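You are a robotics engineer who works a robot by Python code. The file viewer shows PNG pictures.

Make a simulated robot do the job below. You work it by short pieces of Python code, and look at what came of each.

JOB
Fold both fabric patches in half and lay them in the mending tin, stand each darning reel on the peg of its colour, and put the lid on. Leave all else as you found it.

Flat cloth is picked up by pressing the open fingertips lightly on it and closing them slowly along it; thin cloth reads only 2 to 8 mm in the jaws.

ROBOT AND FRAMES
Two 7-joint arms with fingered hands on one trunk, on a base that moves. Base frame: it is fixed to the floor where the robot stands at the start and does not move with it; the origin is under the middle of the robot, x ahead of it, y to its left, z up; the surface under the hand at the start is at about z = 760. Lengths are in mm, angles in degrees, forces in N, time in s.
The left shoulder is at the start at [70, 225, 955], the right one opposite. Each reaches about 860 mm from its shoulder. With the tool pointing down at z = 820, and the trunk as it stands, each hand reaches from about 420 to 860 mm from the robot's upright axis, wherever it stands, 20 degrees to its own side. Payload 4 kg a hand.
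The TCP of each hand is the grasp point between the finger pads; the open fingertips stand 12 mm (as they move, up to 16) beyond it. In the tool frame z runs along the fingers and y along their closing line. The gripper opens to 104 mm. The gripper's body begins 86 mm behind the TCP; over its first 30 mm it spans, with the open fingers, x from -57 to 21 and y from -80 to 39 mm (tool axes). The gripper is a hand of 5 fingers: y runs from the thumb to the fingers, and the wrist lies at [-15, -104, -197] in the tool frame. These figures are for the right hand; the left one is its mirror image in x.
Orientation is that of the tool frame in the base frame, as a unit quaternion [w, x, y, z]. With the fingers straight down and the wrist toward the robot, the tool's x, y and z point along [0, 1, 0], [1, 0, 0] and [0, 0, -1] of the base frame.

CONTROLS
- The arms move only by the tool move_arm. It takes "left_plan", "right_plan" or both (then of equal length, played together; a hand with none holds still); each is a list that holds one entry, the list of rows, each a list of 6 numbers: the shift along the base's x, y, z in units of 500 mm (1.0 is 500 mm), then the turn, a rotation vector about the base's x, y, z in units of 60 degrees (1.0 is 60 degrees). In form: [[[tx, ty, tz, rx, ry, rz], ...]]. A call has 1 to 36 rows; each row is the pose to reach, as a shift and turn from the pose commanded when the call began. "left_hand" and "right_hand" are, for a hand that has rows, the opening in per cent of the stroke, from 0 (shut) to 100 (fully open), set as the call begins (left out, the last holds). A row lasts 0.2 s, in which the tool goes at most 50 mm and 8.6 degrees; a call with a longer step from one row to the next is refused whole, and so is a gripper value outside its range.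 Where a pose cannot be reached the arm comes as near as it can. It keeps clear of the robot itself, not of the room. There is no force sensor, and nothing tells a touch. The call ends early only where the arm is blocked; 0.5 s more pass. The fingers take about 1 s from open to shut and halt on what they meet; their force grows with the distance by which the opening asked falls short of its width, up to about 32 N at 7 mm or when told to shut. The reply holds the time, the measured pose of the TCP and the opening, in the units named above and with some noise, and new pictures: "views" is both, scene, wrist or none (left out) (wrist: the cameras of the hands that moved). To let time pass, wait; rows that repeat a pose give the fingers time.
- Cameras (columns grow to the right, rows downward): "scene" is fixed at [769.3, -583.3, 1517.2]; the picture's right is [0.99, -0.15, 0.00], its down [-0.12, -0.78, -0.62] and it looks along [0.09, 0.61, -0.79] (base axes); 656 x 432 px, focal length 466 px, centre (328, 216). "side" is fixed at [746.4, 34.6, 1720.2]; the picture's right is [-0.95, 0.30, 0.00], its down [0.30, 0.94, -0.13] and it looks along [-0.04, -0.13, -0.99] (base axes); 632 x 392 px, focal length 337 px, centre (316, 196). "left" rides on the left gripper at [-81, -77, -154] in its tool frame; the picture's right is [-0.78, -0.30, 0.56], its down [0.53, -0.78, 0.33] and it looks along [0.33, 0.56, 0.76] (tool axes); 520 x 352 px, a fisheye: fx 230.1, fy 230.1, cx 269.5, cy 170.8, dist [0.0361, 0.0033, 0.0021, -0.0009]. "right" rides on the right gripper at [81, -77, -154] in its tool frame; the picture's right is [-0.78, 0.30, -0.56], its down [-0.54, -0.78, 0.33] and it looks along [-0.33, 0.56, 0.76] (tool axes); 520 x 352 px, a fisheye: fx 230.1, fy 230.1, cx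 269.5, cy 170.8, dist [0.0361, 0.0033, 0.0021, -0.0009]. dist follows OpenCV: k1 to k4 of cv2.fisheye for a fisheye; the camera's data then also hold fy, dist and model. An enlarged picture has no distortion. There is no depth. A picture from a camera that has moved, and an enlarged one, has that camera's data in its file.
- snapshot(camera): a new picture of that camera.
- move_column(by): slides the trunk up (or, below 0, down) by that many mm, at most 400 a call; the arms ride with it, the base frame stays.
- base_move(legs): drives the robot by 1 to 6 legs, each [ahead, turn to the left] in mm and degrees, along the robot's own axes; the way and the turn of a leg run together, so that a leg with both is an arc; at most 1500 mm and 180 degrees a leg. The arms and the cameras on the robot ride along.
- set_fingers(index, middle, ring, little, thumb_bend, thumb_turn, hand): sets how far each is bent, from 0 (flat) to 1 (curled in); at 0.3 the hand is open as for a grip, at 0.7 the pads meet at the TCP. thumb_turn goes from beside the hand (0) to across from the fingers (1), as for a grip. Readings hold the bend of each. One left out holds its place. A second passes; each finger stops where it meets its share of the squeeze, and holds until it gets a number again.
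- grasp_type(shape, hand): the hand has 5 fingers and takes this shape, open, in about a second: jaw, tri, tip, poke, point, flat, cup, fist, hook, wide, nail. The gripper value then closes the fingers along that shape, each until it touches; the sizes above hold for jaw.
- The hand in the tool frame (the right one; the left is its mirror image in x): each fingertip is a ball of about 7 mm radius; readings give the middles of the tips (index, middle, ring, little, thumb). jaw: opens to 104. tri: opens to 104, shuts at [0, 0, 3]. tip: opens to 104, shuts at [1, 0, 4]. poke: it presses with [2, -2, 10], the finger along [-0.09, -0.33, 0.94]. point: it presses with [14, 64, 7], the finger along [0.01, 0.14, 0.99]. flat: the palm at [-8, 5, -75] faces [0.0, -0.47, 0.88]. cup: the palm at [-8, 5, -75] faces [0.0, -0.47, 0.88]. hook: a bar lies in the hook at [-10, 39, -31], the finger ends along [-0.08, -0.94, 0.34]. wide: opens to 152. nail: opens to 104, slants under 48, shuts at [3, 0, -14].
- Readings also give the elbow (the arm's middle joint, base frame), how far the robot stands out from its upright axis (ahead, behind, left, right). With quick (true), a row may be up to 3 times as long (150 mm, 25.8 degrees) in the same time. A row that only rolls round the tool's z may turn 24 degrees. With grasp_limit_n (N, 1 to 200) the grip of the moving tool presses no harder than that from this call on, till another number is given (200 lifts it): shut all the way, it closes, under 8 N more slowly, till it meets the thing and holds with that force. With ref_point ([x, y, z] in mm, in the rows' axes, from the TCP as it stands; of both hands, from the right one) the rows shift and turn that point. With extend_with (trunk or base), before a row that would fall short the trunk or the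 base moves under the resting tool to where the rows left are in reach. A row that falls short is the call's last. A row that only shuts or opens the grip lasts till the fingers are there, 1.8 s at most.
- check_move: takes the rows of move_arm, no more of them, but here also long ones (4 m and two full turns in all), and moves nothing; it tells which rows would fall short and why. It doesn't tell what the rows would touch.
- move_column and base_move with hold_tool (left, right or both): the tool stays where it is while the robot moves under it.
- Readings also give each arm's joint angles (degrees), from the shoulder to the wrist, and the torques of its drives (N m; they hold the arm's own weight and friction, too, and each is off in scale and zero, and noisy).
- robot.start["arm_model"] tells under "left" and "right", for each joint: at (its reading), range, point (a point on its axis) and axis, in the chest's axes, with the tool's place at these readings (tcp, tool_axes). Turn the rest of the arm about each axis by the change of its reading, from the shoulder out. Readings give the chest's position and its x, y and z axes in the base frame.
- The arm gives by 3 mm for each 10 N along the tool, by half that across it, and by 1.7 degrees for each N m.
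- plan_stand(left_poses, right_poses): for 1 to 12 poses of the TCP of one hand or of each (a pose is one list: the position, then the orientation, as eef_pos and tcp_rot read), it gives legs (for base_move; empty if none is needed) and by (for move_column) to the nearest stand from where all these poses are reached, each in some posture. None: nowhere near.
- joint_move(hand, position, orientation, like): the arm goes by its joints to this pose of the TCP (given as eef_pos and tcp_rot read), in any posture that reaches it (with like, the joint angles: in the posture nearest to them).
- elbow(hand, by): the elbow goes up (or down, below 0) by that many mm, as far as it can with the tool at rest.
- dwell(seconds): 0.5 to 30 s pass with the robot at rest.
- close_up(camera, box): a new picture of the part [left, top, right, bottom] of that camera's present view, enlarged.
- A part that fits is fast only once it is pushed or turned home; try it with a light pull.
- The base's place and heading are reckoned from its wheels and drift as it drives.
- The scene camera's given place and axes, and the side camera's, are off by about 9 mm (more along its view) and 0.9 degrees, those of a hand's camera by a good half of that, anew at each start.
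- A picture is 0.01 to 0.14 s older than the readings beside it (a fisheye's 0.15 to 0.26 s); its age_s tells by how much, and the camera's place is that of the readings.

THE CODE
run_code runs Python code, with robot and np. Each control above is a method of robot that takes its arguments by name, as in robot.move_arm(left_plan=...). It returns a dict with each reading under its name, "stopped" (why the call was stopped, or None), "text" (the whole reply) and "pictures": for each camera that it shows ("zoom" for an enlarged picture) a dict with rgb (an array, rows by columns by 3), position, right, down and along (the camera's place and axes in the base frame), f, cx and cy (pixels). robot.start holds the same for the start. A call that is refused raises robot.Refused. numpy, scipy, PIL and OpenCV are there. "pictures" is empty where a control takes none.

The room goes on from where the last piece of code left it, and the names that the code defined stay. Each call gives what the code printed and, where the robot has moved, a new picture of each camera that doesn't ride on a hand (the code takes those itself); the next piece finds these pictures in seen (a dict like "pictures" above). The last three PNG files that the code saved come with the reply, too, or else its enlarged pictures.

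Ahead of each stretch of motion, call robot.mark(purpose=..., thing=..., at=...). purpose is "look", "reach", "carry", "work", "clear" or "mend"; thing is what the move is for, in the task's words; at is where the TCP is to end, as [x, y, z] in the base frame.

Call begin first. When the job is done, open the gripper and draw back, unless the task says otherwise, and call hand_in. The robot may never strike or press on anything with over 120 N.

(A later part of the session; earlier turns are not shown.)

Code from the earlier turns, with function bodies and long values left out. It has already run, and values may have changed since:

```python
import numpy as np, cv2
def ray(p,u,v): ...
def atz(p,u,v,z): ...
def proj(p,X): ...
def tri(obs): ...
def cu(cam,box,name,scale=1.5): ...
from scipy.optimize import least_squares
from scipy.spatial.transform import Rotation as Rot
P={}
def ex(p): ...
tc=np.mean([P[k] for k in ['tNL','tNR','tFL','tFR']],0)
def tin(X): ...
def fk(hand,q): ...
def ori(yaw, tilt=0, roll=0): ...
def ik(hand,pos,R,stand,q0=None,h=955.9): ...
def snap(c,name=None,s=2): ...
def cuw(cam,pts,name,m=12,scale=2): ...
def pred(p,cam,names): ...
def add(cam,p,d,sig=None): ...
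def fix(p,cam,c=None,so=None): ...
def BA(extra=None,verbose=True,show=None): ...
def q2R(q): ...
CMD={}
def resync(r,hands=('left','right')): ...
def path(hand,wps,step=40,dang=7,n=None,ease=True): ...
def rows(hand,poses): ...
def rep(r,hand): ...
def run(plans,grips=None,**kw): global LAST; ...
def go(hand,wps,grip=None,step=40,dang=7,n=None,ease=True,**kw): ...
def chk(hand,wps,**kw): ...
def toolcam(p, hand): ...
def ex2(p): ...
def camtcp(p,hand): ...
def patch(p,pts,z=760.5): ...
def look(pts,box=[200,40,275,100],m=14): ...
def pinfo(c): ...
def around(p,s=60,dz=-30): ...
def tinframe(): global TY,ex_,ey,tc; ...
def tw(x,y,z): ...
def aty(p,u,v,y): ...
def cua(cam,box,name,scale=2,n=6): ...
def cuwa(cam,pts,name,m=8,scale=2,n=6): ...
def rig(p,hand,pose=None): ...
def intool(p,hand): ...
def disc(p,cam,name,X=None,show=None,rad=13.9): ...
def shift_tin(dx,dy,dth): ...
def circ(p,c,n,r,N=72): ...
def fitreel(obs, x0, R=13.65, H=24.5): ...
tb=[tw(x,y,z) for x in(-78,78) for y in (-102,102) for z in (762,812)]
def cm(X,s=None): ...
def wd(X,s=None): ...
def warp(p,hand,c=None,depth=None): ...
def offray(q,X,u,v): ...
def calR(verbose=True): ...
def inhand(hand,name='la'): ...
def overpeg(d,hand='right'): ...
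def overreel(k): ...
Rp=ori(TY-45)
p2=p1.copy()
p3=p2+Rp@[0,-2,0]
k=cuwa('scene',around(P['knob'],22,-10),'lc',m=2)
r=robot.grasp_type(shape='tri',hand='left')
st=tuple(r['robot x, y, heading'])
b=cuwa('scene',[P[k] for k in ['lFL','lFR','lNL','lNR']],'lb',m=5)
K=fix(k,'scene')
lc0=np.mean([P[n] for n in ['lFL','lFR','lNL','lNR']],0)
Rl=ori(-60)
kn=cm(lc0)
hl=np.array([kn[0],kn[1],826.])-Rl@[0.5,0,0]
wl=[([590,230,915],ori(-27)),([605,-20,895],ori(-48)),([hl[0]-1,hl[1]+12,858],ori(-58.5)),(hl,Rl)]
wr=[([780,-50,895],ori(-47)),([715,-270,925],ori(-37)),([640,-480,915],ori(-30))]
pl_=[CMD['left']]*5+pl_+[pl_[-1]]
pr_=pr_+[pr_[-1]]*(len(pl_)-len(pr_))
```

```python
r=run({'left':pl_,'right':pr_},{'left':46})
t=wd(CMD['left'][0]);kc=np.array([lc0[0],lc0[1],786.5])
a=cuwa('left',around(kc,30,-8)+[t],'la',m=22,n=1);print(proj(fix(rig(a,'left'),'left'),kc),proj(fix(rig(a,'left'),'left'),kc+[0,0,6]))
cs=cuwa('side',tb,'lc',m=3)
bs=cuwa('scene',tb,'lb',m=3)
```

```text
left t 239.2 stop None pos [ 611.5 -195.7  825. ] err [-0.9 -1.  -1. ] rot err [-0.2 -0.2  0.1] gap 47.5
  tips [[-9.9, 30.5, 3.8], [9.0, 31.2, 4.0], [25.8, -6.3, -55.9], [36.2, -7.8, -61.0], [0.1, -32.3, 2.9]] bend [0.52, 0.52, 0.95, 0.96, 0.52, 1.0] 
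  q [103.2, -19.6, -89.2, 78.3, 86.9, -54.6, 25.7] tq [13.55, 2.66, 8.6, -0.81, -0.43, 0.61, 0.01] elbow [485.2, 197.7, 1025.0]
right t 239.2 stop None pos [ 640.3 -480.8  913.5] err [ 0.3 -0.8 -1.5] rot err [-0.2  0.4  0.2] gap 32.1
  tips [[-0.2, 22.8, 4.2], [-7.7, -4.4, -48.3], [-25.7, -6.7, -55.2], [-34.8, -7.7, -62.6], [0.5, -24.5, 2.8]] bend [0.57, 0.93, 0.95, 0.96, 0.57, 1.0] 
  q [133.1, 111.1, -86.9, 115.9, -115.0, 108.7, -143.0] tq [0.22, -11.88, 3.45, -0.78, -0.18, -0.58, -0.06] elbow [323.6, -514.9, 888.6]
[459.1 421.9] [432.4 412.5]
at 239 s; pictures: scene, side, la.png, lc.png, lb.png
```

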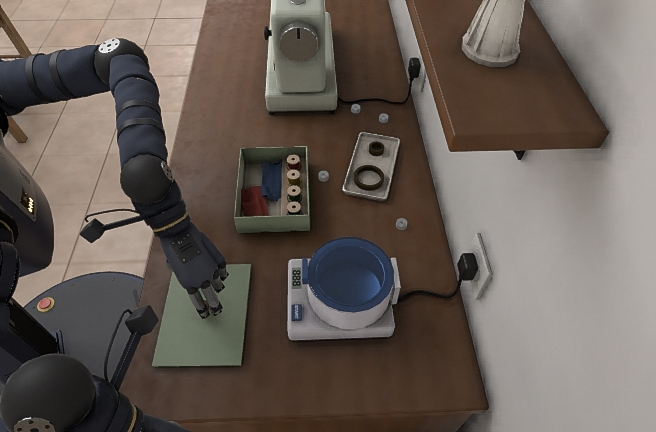

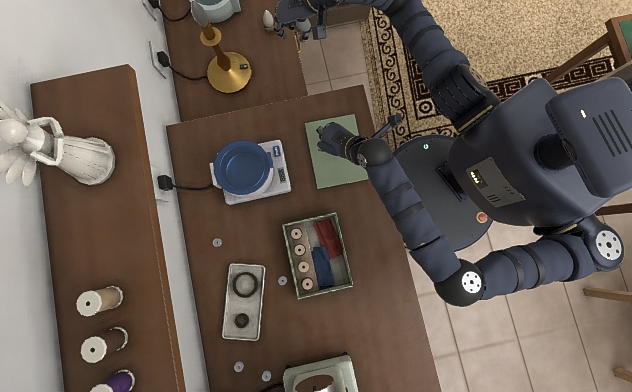

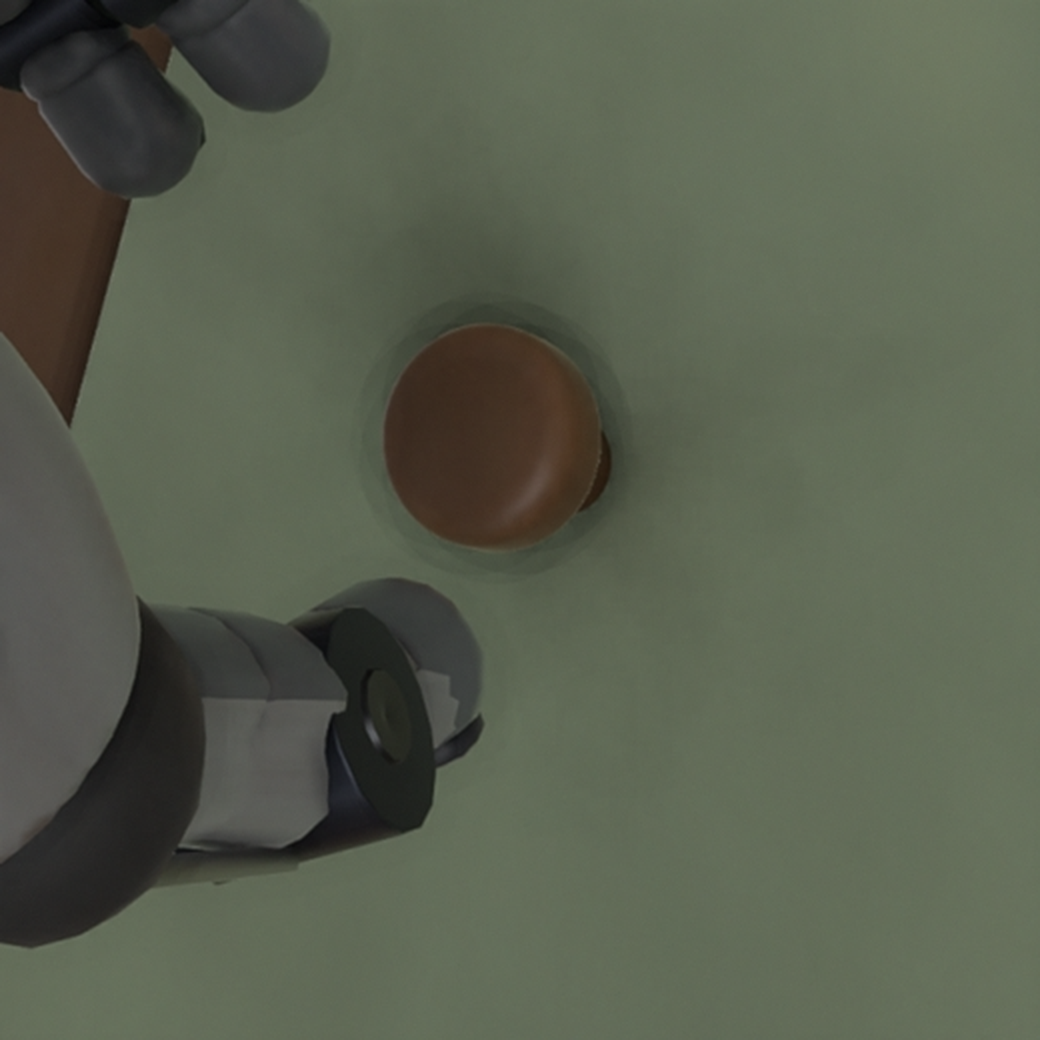

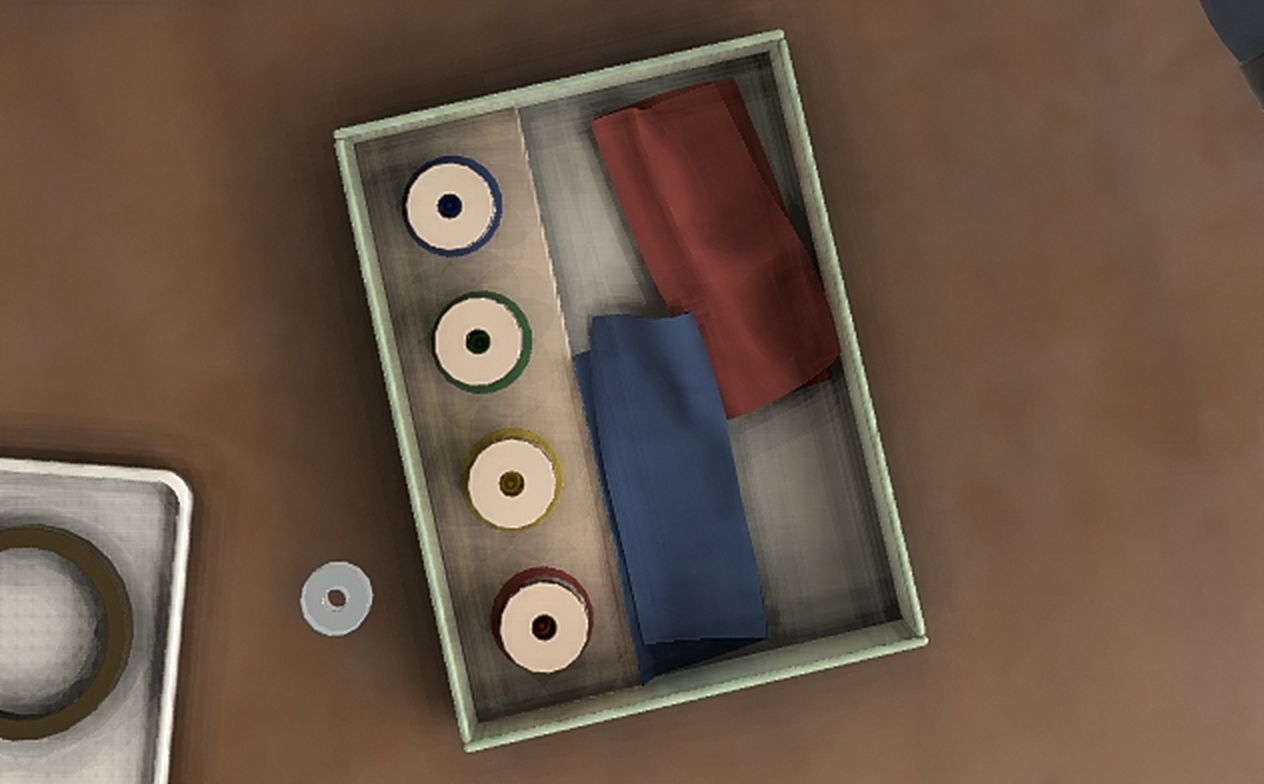

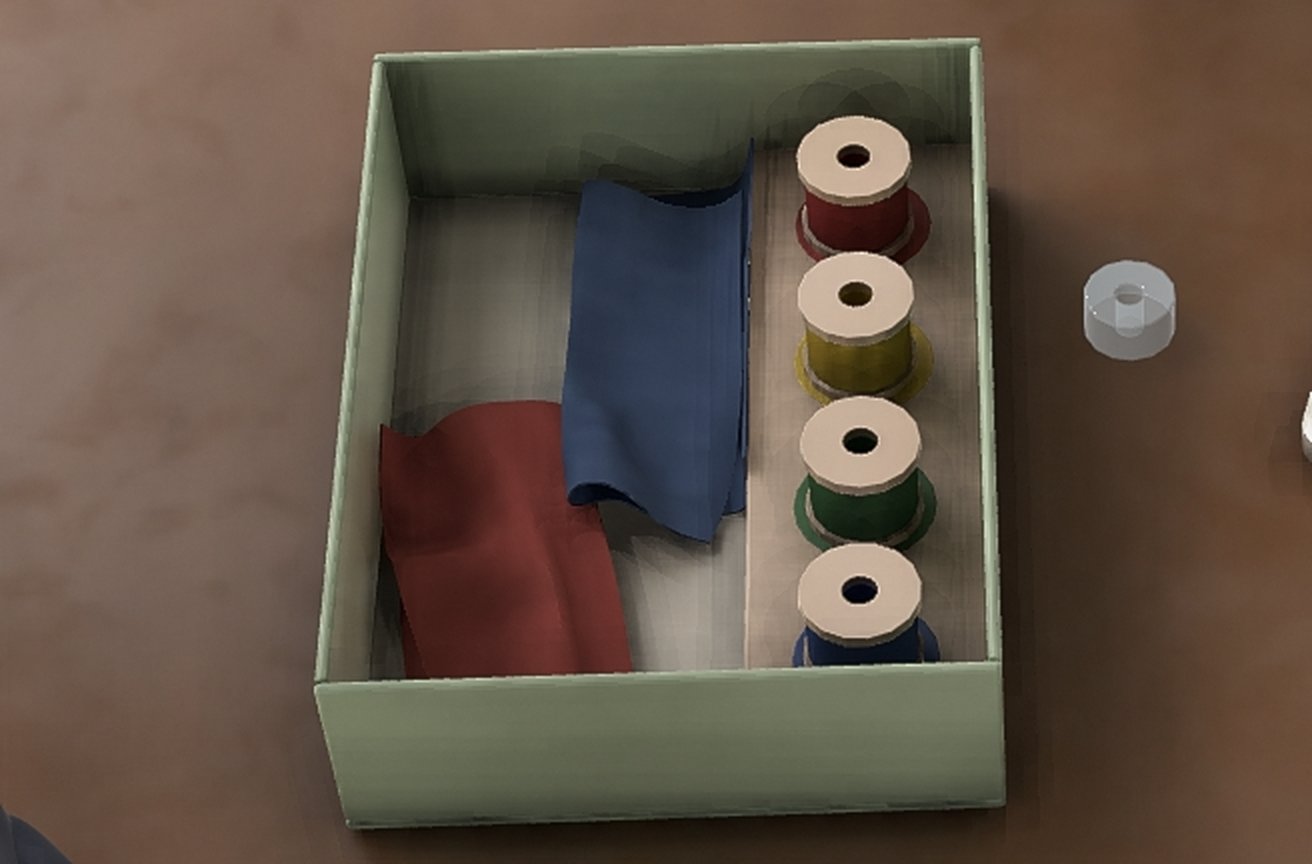

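```python
KN_H=a
print('knob in tool',atz(intool(a,'left'),492,436,825.3-786.5),'world',atz(fix(rig(a,'left'),'left'),492,436,786.5)-kc)
Cs,Bs=fix(cs,'side'),fix(bs,'scene')
for n,uc,ub in [('tFR',(333,130),(1001,659)),('tNR',(783,29),(313,685)),('tNL',(929,644),(374,54)),('tFL',(465,752),(981,38))]:
    X,e=tri([(Cs,*uc),(Bs,*ub)]);print(n,X,X-P[n],e)
lid4=[P[k] for k in ['lFL','lFR','lNL','lNR']]
a=cuwa('left',lid4,'la',m=5,n=1);pred(rig(a,'left'),'left',['lFL','lFR','lNL','lNR'])
b=cuwa('scene',around(kc,50,0)+[t],'lb');Bq=fix(b,'scene')
print([proj(Bq,wd(CMD['left'][0]+CMD['left'][1]@np.array(x))) for x in r['left_fingertips']])
```

```text
knob in tool [-3.2 -3.3 38.8] world [-4.2  1.3  0. ]
tFR [822.  -32.9 816.1] [ 0.3 -0.9  3.6] [0.2, 0.2]
tNR [673.3 -19.6 814.3] [ 0.4 -1.1  1.9] [0.0, 0.0]
tNL [690.6 179.5 811.4] [-0.3  0.6 -0.8] [0.3, 0.3]
tFL [839.9 166.1 812. ] [ 0.3  0.3 -0.3] [0.1, 0.1]
{'lFL': [164.0, 630.0], 'lFR': [322.0, 33.0], 'lNL': [680.0, 927.0], 'lNR': [785.0, 12.0]}
[array([655.1, 498.9]), array([775.3, 429.4]), array([670.5, -30. ]), array([724.6, -95.5]), array([507.5, 151.1])]
at 239 s; pictures: la.png, lb.png
```

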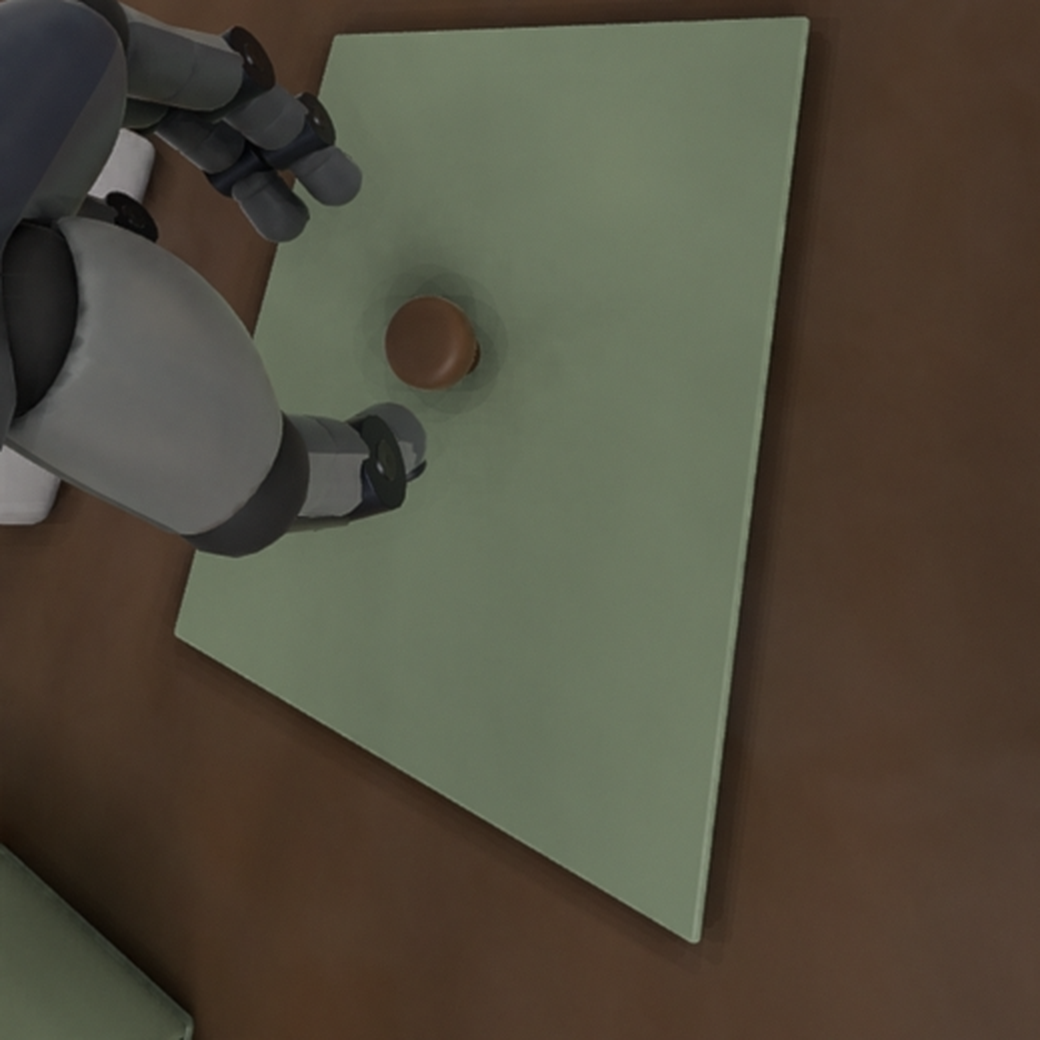

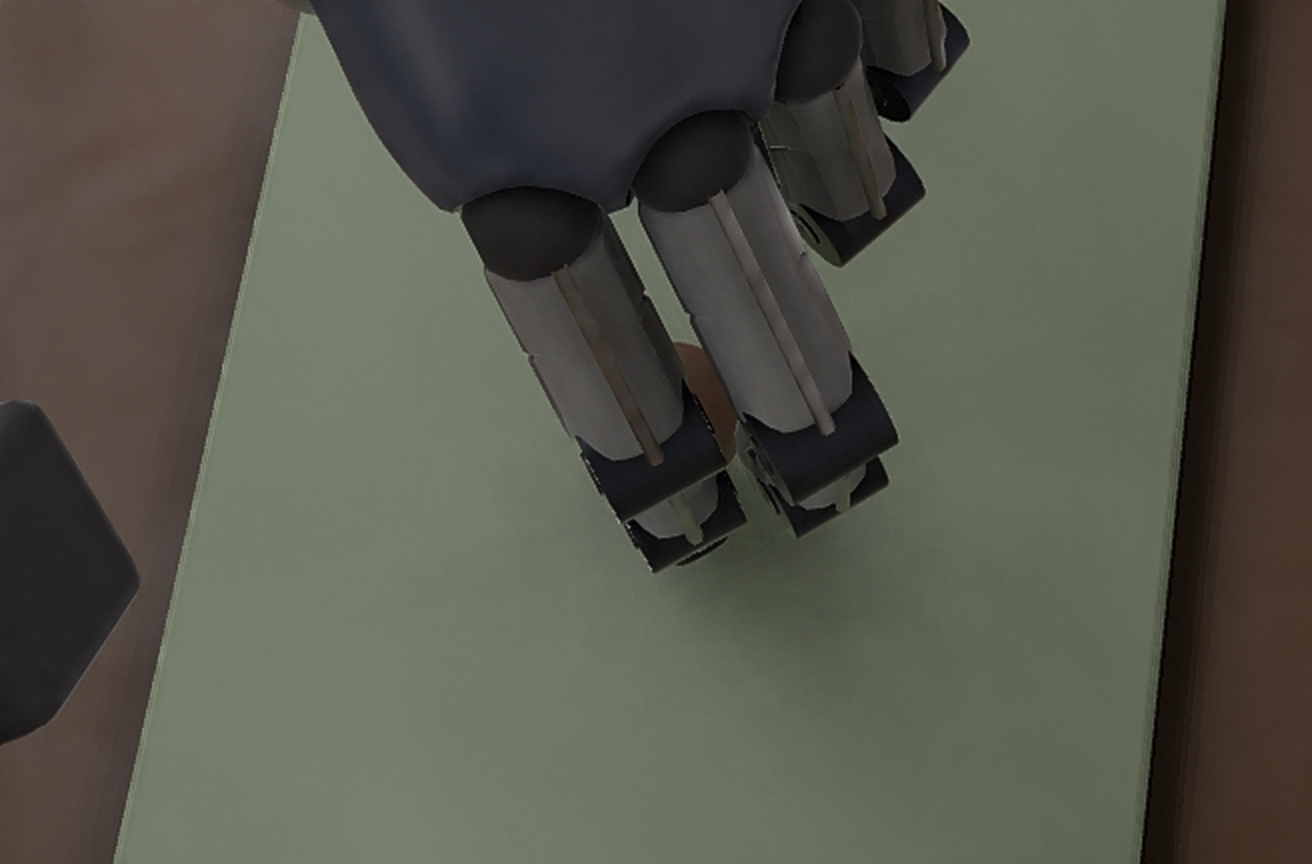

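```python
LW=np.mean([np.linalg.norm(P['lFL']-P['lNL']),np.linalg.norm(P['lFR']-P['lNR'])]);LL=np.mean([np.linalg.norm(P['lFL']-P['lFR']),np.linalg.norm(P['lNL']-P['lNR'])]);print(LW,LL)
LC={'FL':np.array([LW/2,LL/2,0]),'FR':np.array([LW/2,-LL/2,0]),'NL':np.array([-LW/2,LL/2,0]),'NR':np.array([-LW/2,-LL/2,0]),'K':np.array([0,0,18.2])}
def lidpose(obs,x0,free=(0,1,2,3,4,5)):
    x0=np.array(x0,float);free=list(free)
    def full(x): y=x0.copy();y[free]=x;return y
    def res(x):
        y=full(x);R=Rot.from_euler('xyz',y[3:],degrees=True).as_matrix()
        return np.concatenate([offray(p,y[:3]+R@LC[n],u,v) for p,n,u,v in obs])
    s=least_squares(res,x0[free]);y=full(s.x);print('lid',np.round(y,2).tolist(),'res',np.round(s.fun,1).tolist());return y
A=fix(rig(a,'left'),'left')
ob=[(A,'FL',174,634),(A,'FR',335,35),(A,'NL',693,941),(A,'NR',803,17),(A,'K',430,343)]
y1=lidpose(ob,[*lc0,0,0,-7]);y2=lidpose(ob,[*lc0,0,0,-7],(0,1,2,5));print(lc0)
print('knob in tool',CMD['left'][1].T@(cm(y2[:3]+[0,0,18.2])-CMD['left'][0]))
```

```text
148.83655516979758 198.8128924833287
lid [609.33, -192.17, 766.95, 0.01, 0.37, -7.45] res [-0.0, 0.3, 0.3, -0.3, -0.1, -0.0, -0.4, -0.0, 0.2, 0.1]
lid [609.34, -192.17, 766.79, 0.0, 0.0, -7.44] res [0.2, 0.3, 0.5, -0.2, -0.3, 0.2, -0.4, -0.3, 0.0, 0.1]
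[ 612.7 -193.3  768.4]
knob in tool [-1.8 -2.7 41. ]
at 239 s; pictures: none, as the robot has not moved
```

```python
gp=hl+Rl@[-2,-3.5,0];gp[2]=789
r=go('left',[(gp+[0,0,18],Rl),(gp,Rl)],step=16)
r=run({'left':[CMD['left']]},{'left':0},grasp_limit_n=20)
a0=inhand('left','lc')
a=cuwa('left',lid4,'la',m=5,n=1);pred(rig(a,'left'),'left',['lFL','lFR','lNL','lNR'])
b=cuwa('scene',lid4,'lb',m=5);pred(b,'scene',['lFL','lFR','lNL','lNR'])
```

```text
left t 240.2 stop None pos [ 608.3 -194.2  787.4] err [-0.6 -1.6 -1.6] rot err [-0.2 -0.2  0.1] gap 47.5
  tips [[-9.9, 30.5, 3.8], [9.0, 31.2, 4.0], [25.8, -6.3, -55.9], [36.2, -7.8, -61.0], [0.1, -32.3, 2.9]] bend [0.52, 0.52, 0.95, 0.96, 0.52, 1.0] 
  q [99.4, -19.3, -92.7, 80.4, 82.2, -51.9, 28.3] tq [13.17, 1.69, 8.83, -0.8, -0.36, 0.58, -0.01] elbow [490.4, 204.8, 1006.0]
left t 242.3 stop None pos [ 607.9 -193.3  789.4] err [-1.  -0.7  0.4] rot err [-0.3 -0.2  0.1] gap 15.0
  tips [[-9.3, 12.9, 4.0], [9.8, 15.0, 3.4], [25.1, -6.9, -60.3], [36.7, -6.6, -65.2], [0.3, -14.4, 2.4]] bend [0.66, 0.64, 0.98, 0.99, 0.64, 1.0] 
  q [99.4, -19.3, -92.6, 80.4, 82.2, -51.9, 28.3] tq [12.56, 2.52, 8.69, -0.7, -0.47, 0.53, -0.05] elbow [490.4, 204.8, 1006.0]
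{'lFL': [173.0, 661.0], 'lFR': [349.0, 59.0], 'lNL': [675.0, 987.0], 'lNR': [804.0, 13.0]}
{'lFL': [1038.0, 40.0], 'lFR': [961.0, 816.0], 'lNL': [444.0, 45.0], 'lNR': [275.0, 822.0]}
at 242 s; pictures: scene, side, lc.png, la.png, lb.png
```

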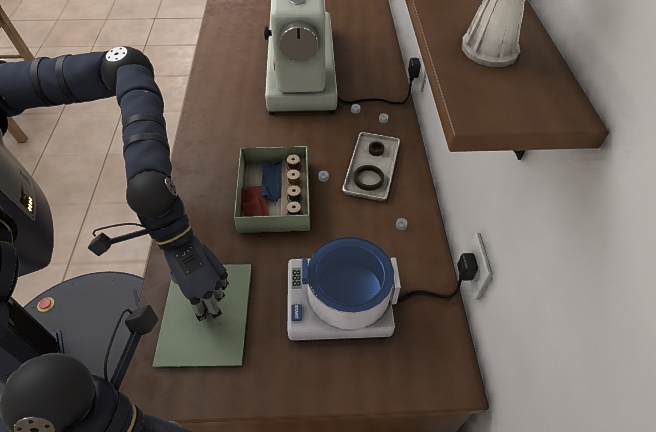

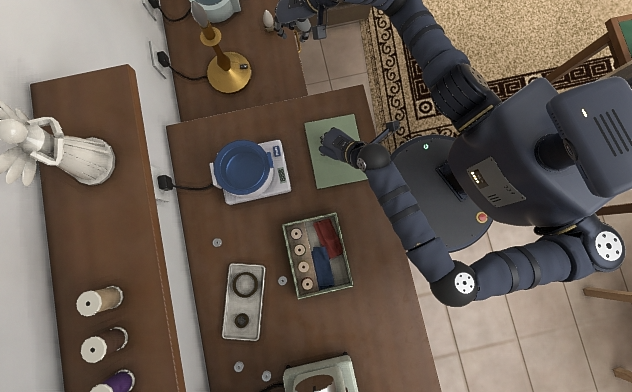

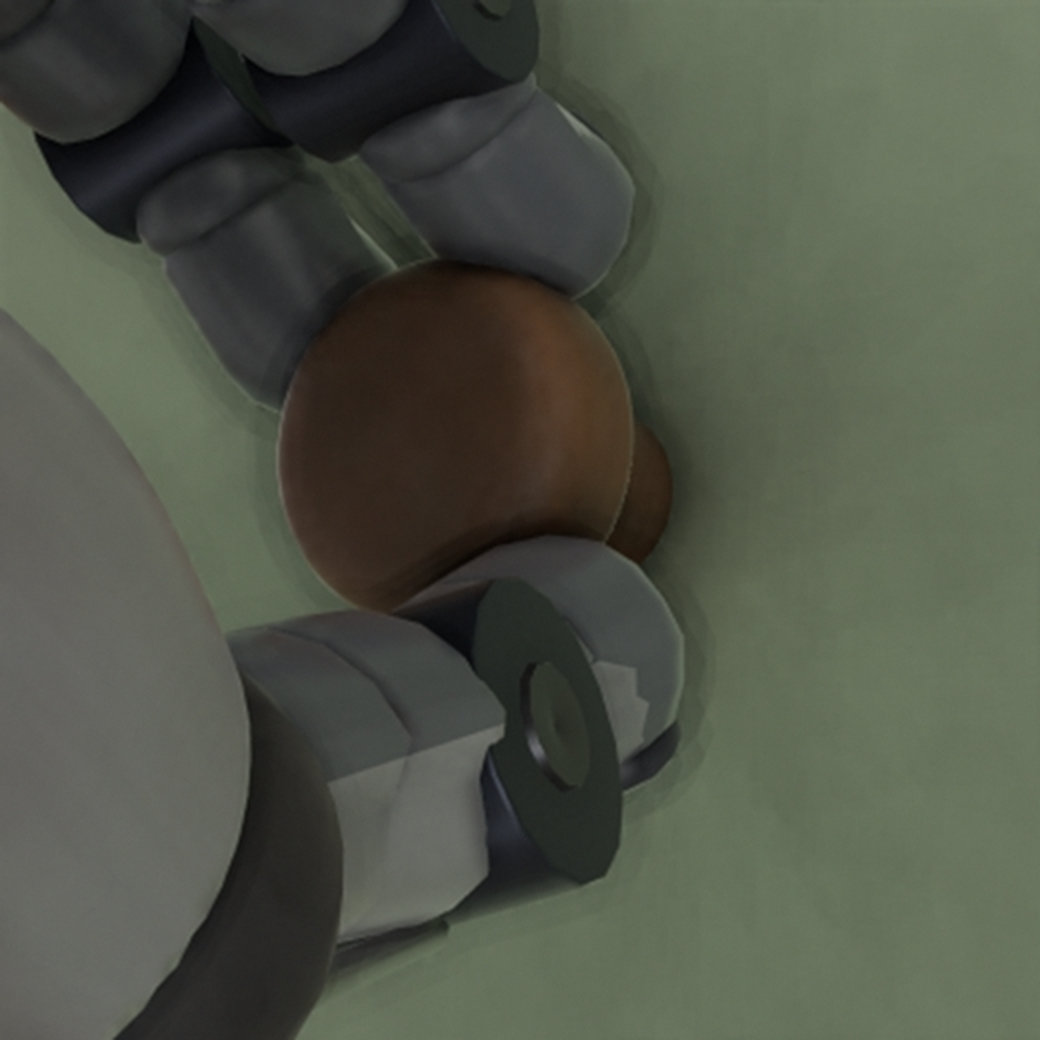

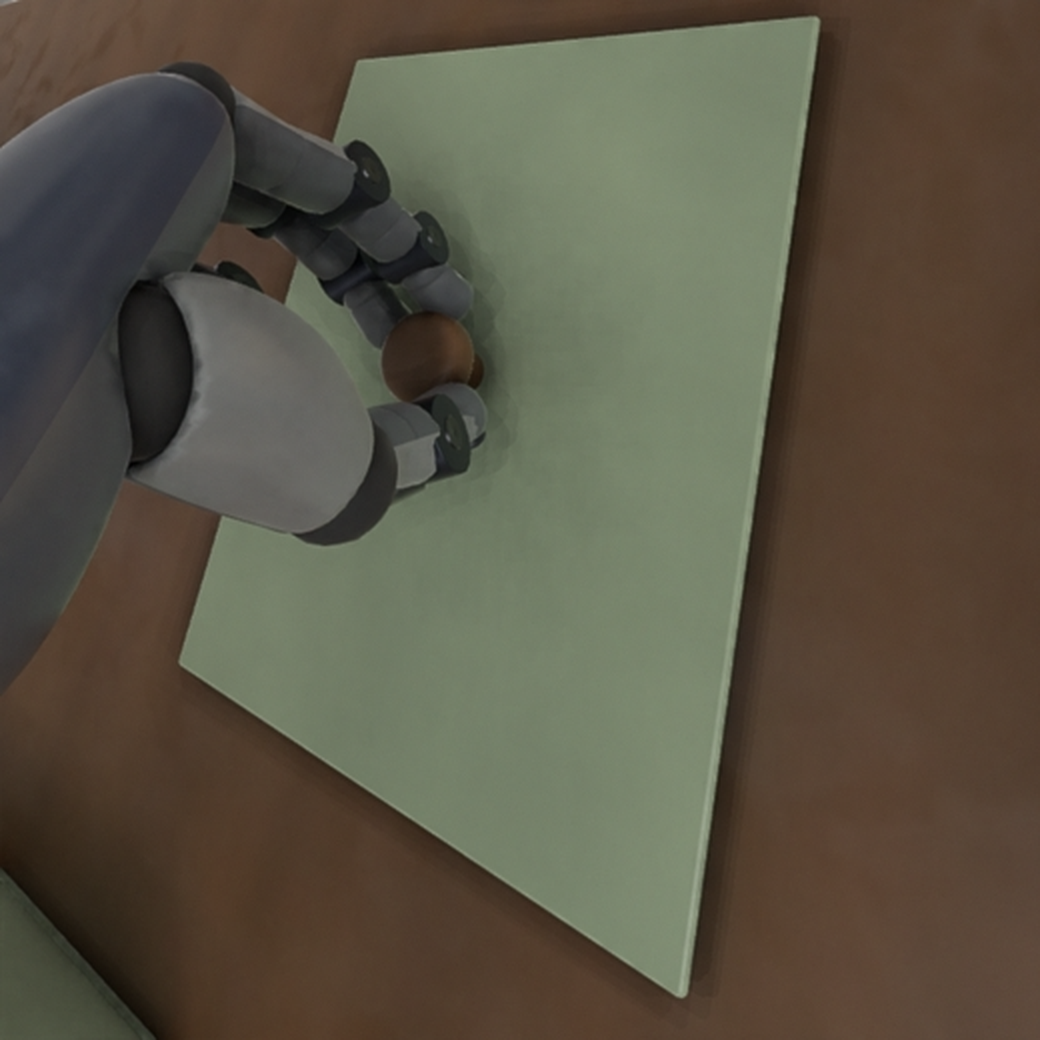

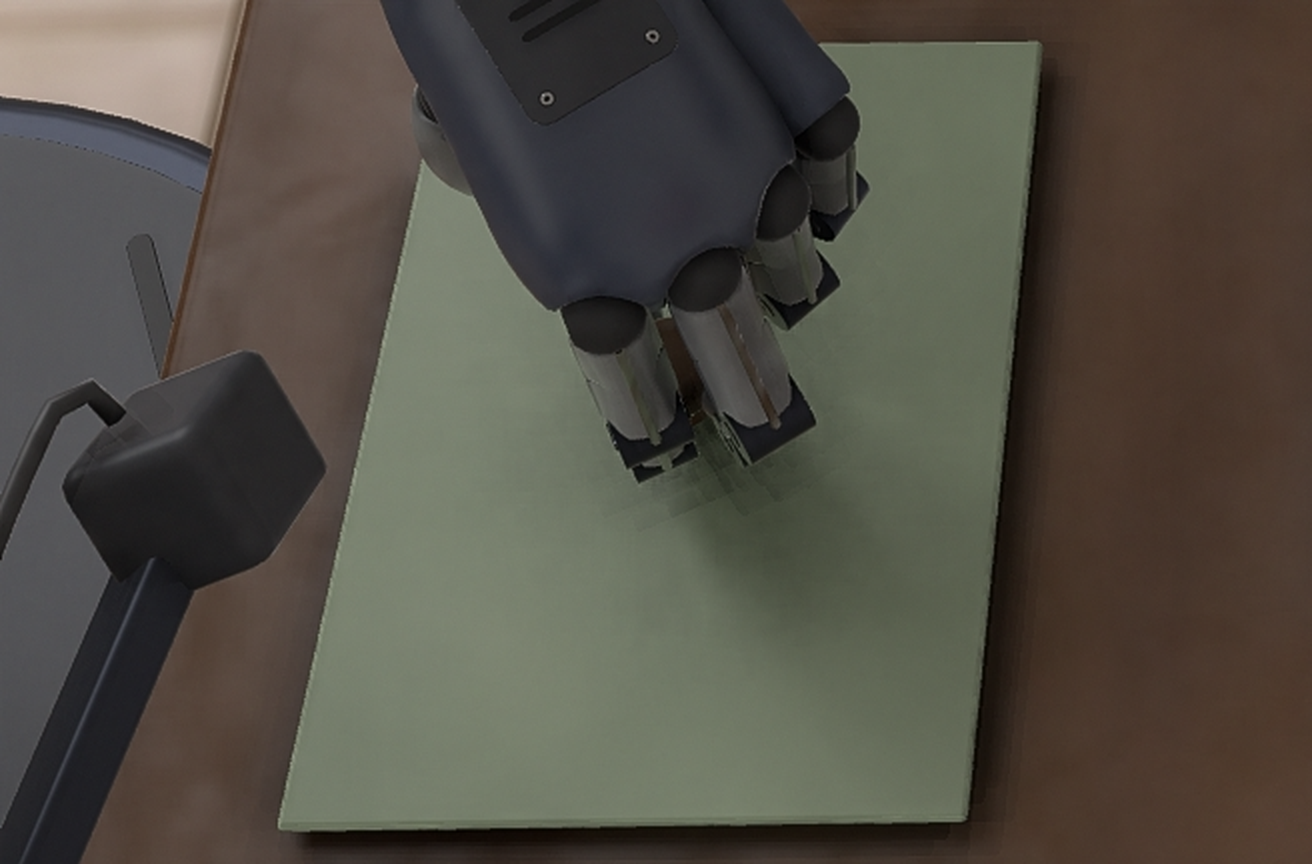

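```python
A=fix(rig(a,'left'),'left')
y0=lidpose([(A,'FL',179,662),(A,'FR',358,60),(A,'NL',679,995),(A,'NR',814,16)],[*lc0,0,0,-7])
robot.mark(purpose='carry',thing='lid',at=[tc[0],tc[1],836])
r=go('left',[(gp+[0,0,40],Rl)],step=16)
def lidpts(dz=0):
    t=wd(CMD['left'][0]);return [x-lc0+[t[0],t[1],t[2]-20.6] for x in lid4]
a=cuwa('left',lidpts(),'la',m=6,n=1)
b=cuwa('scene',lidpts(),'lb',m=5);c=cuwa('side',lidpts(),'lc',m=5)
```

```text
lid [611.08, -192.82, 767.31, 0.08, 0.5, -7.4] res [-0.0, 0.3, 0.2, -0.3, -0.0, -0.0, -0.3, 0.1]
left t 243.6 stop None pos [ 609.4 -192.4  828. ] err [ 0.5  0.2 -1. ] rot err [-0.2 -0.2  0.3] gap 14.0
  tips [[-9.3, 12.9, 4.0], [8.5, 16.0, 3.7], [25.2, -4.6, -66.0], [37.0, -6.4, -69.8], [0.3, -14.4, 2.4]] bend [0.65, 0.64, 1.0, 1.0, 0.64, 1.0] 
  q [102.3, -19.0, -88.2, 79.4, 85.5, -55.7, 26.2] tq [13.32, 2.4, 9.17, -0.94, -0.47, 0.73, -0.02] elbow [489.1, 204.5, 1024.2]
at 244 s; pictures: scene, side, la.png, lb.png, lc.png
```

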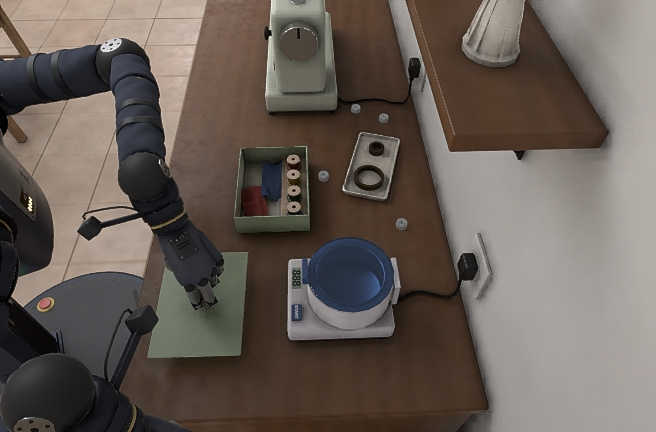

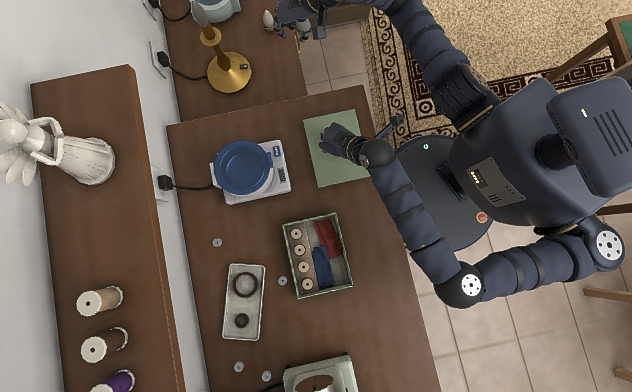

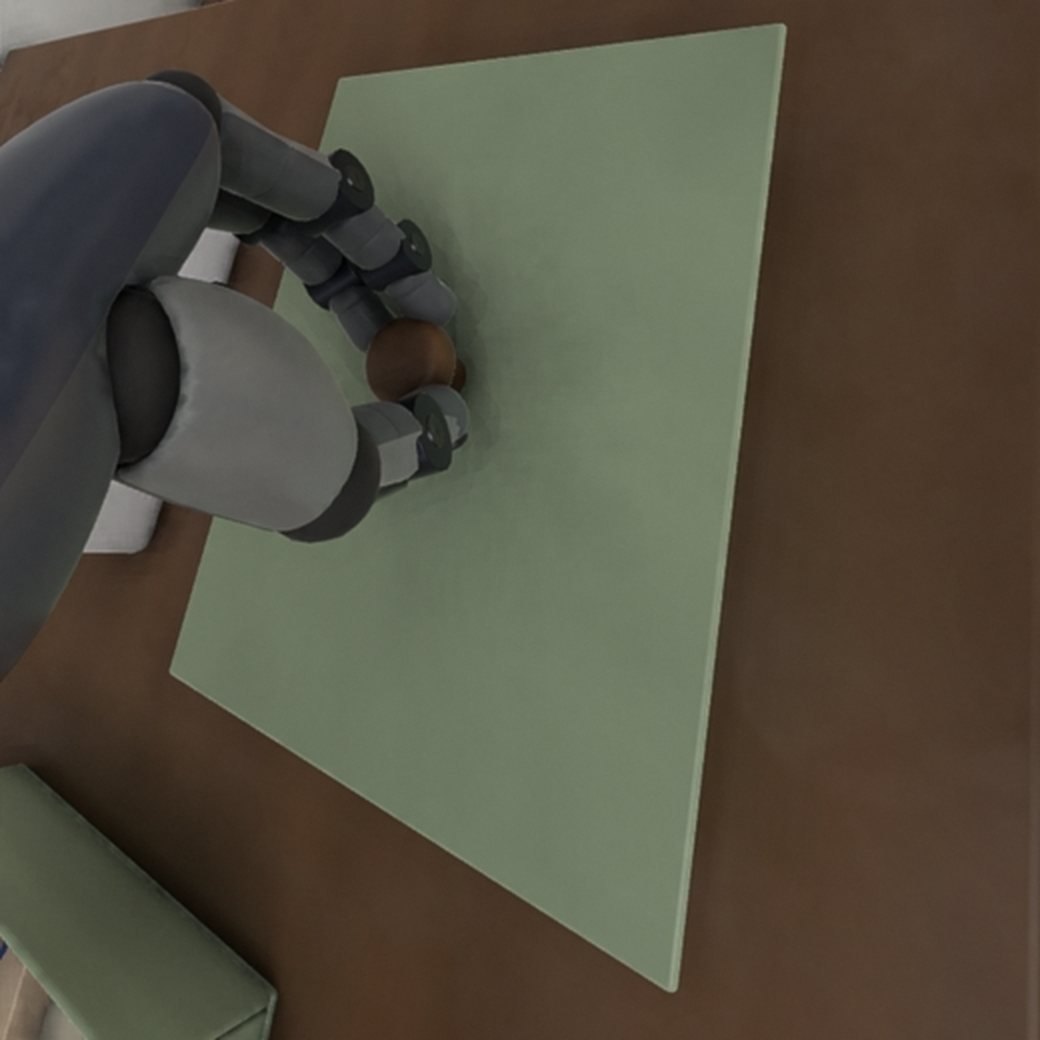

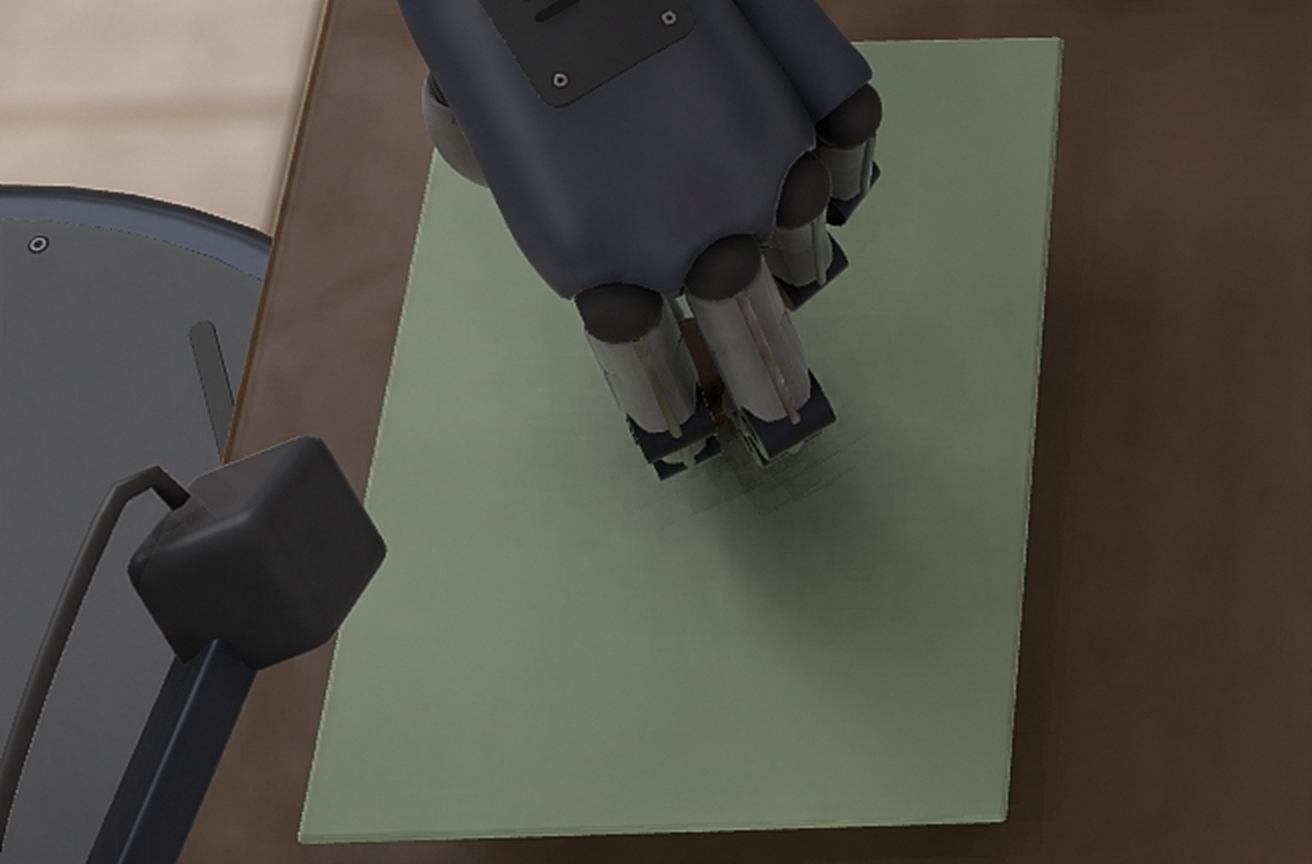

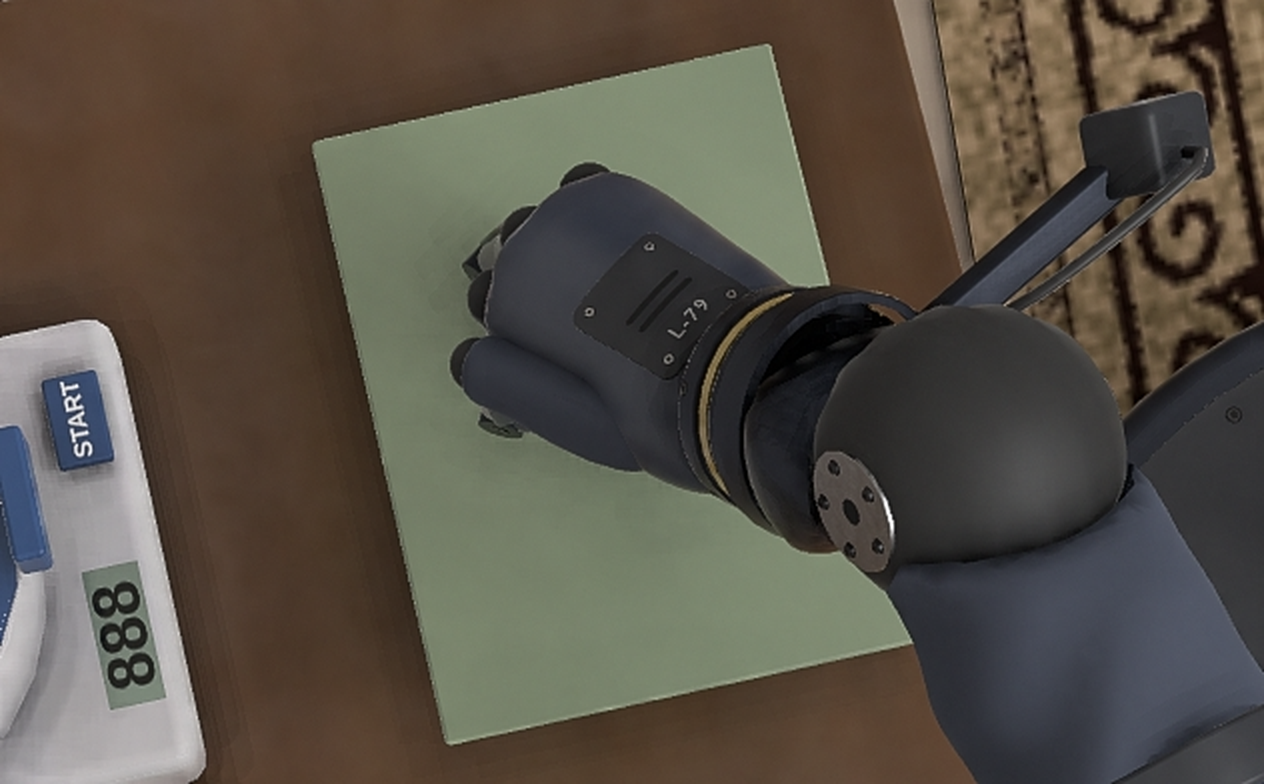

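```python
A=fix(rig(a,'left'),'left');Bq=fix(b,'scene');Cq=fix(c,'side')
ya=lidpose([(A,'FL',169,671),(A,'FR',340,78),(A,'NL',669,990),(A,'NR',781,24)],[*lc0,0,0,-7])
yb=lidpose([(Bq,'FL',1062,37),(Bq,'FR',1005,817),(Bq,'NR',298,836),(Cq,'FR',312,143),(Cq,'NR',770,43),(Cq,'FL',446,745)],[*lc0,0,0,-7])
# tin: outer silhouette edges of the rim in the side camera, inner edges too
from scipy.ndimage import map_coordinates,gaussian_filter
def prof(p,X0,d,e,ts,rr):
    im=gaussian_filter(p['rgb'].astype(float),(0.7,0.7,0));out=[]
    for t in ts:
        W=X0+t*d+rr[:,None]*e-p['position'];u=(W@p['right'])/(W@p['along'])*p['f']+p['cx']-.5;v=(W@p['down'])/(W@p['along'])*p['f']+p['cy']-.5
        out.append(np.stack([map_coordinates(im[...,k],[v,u],order=1,mode='nearest') for k in range(3)],-1))
    return np.array(out)
def edges(p,c,yaw,hw=74.4,hl=99.4,skip=()):
    ex=np.array([np.cos(np.radians(yaw)),np.sin(np.radians(yaw)),0]);eyy=np.array([-ex[1],ex[0],0]);rr=np.arange(-4,4,.05);out={}
    for nm,e,d,h,l in [('far',ex,eyy,hw,hl),('near',-ex,eyy,hw,hl),('left',eyy,ex,hl,hw),('right',-eyy,ex,hl,hw)]:
        if nm in skip: continue
        ts=np.linspace(-l+6,l-6,40);pr=prof(p,c+h*e,d,e,ts,rr);g=pr[...,1]-pr[...,0]*0.75
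        gd=-np.gradient(g,axis=1);pos=rr[gd.argmax(1)];ok=gd.max(1)>0.4*np.median(gd.max(1))
        s=least_squares(lambda x:(pos-x[0]-x[1]*ts)[ok],[np.median(pos),0],loss='cauchy',f_scale=.15)
        sg=np.cross(e,d)[2];out[nm]=(h+s.x[0],-sg*np.degrees(s.x[1]),(np.abs(s.fun)<.3).mean())
    print({k:np.round(v,2).tolist() for k,v in out.items()});return out
cs=cuwa('side',tb,'lc',m=3);Cs=fix(cs,'side');print(tc,TY);eo=edges(Cs,tc,TY)
```

```text
lid [611.44, -192.38, 806.51, 0.78, 1.09, -6.03] res [-0.0, 0.2, 0.2, -0.2, -0.0, -0.0, -0.2, 0.1]
lid [614.28, -192.48, 807.75, 0.78, 1.46, -5.51] res [-0.2, -0.1, -0.3, 0.1, -0.2, 0.2, -0.5, 0.0, 0.2, -0.0, -0.3, 0.5]
[756.2  73.5 812.3] -5.19512370446453
{'far': [75.35, 0.17, 0.95], 'near': [74.75, 0.2, 1.0], 'left': [99.78, 0.19, 1.0], 'right': [100.31, 0.22, 0.95]}
at 244 s; pictures: lc.png
```

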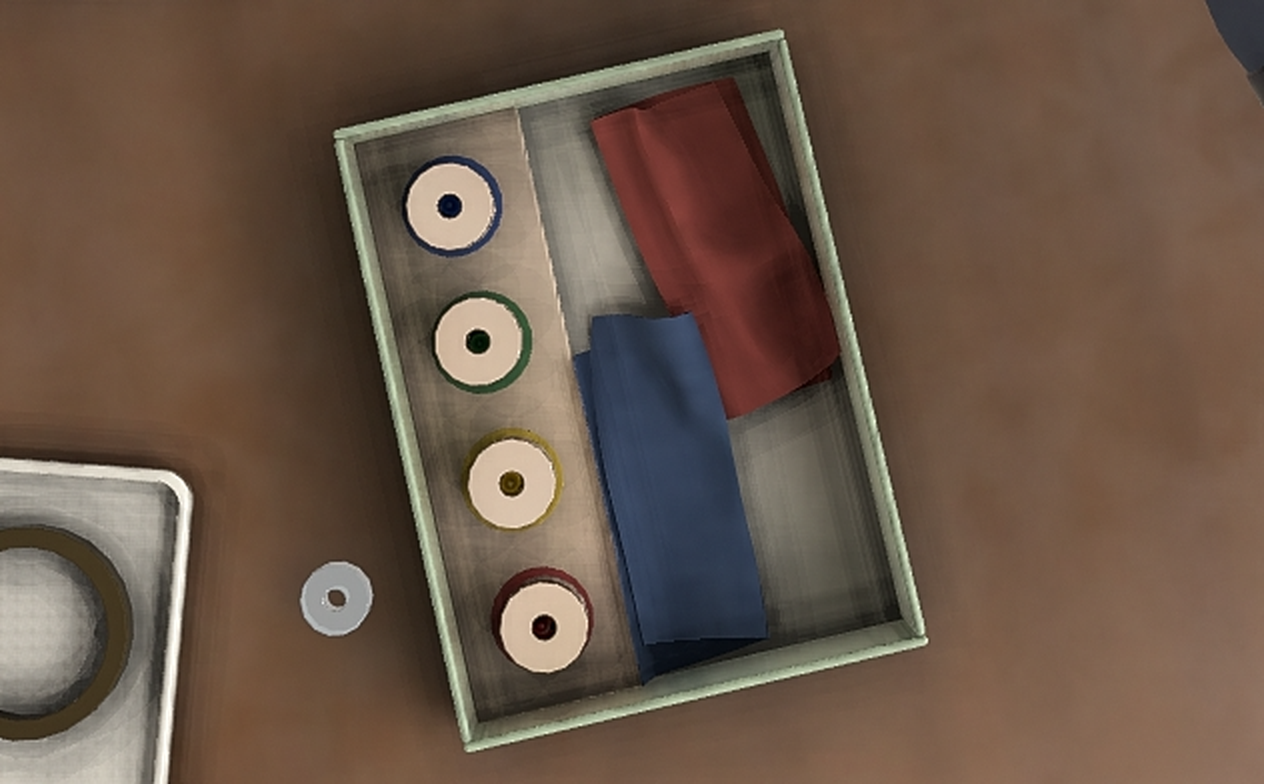

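```python
tc2=tw(0.3,-0.27,812.3);TY2=TY+0.2
def tolid(cur,tgt_pos,tgt_e):
    Rc=Rot.from_euler('xyz',tgt_e,degrees=True).as_matrix()@Rot.from_euler('xyz',cur[3:],degrees=True).as_matrix().T
    t,R=CMD['left'];return np.array(tgt_pos)+Rc@(t-np.array(cur[:3])),Rc@R
ph,Rh=tolid([614.2,-192.5,807.7,0.75,1.0,-5.6],[tc2[0],tc2[1],829],[0,0,TY2]);print(ph)
g0=CMD['left'][0]
wp=[(g0+[4,6,32],Rl),([680,-60,876],Rh),(ph+[-5,-9,18],Rh),(ph,Rh)]
chk('left',wp)
ps=path('left',wp,step=32);ps.append(ps[-1])
r=run({'left':ps})
def lidlook():
    a=cuwa('left',lidpts(),'la',m=12,n=1)
    b=cuwa('scene',lidpts()+tb,'lb',m=3);c=cuwa('side',lidpts(),'lc',m=5);return a,b,c
a,b,c=lidlook()
```

```text
[750.9  73.4 850.2]
every row is in reach
left fingertips at the last pose, as now bent (base frame): [[750.0, 57.0, 846.0], [767.0, 63.0, 847.0], [769.0, 91.0, 916.0], [779.0, 98.0, 920.0], [743.0, 85.0, 847.0]]
left t 246.8 stop None pos [751.7  72.6 848.4] err [ 0.8 -0.8 -1.8] rot err [0.1 0.  0. ] gap 14.0
  tips [[-9.3, 12.9, 4.0], [9.1, 15.2, 4.1], [25.2, -4.6, -66.0], [37.0, -6.4, -69.8], [0.3, -14.4, 2.4]] bend [0.66, 0.64, 1.0, 1.0, 0.64, 1.0] 
  q [96.4, 10.2, -82.9, 72.1, 102.3, -62.3, -15.9] tq [18.9, 0.1, 8.86, 0.39, 0.05, 0.75, 0.03] elbow [465.5, 370.3, 996.9]
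at 247 s; pictures: scene, side, la.png, lb.png, lc.png
```

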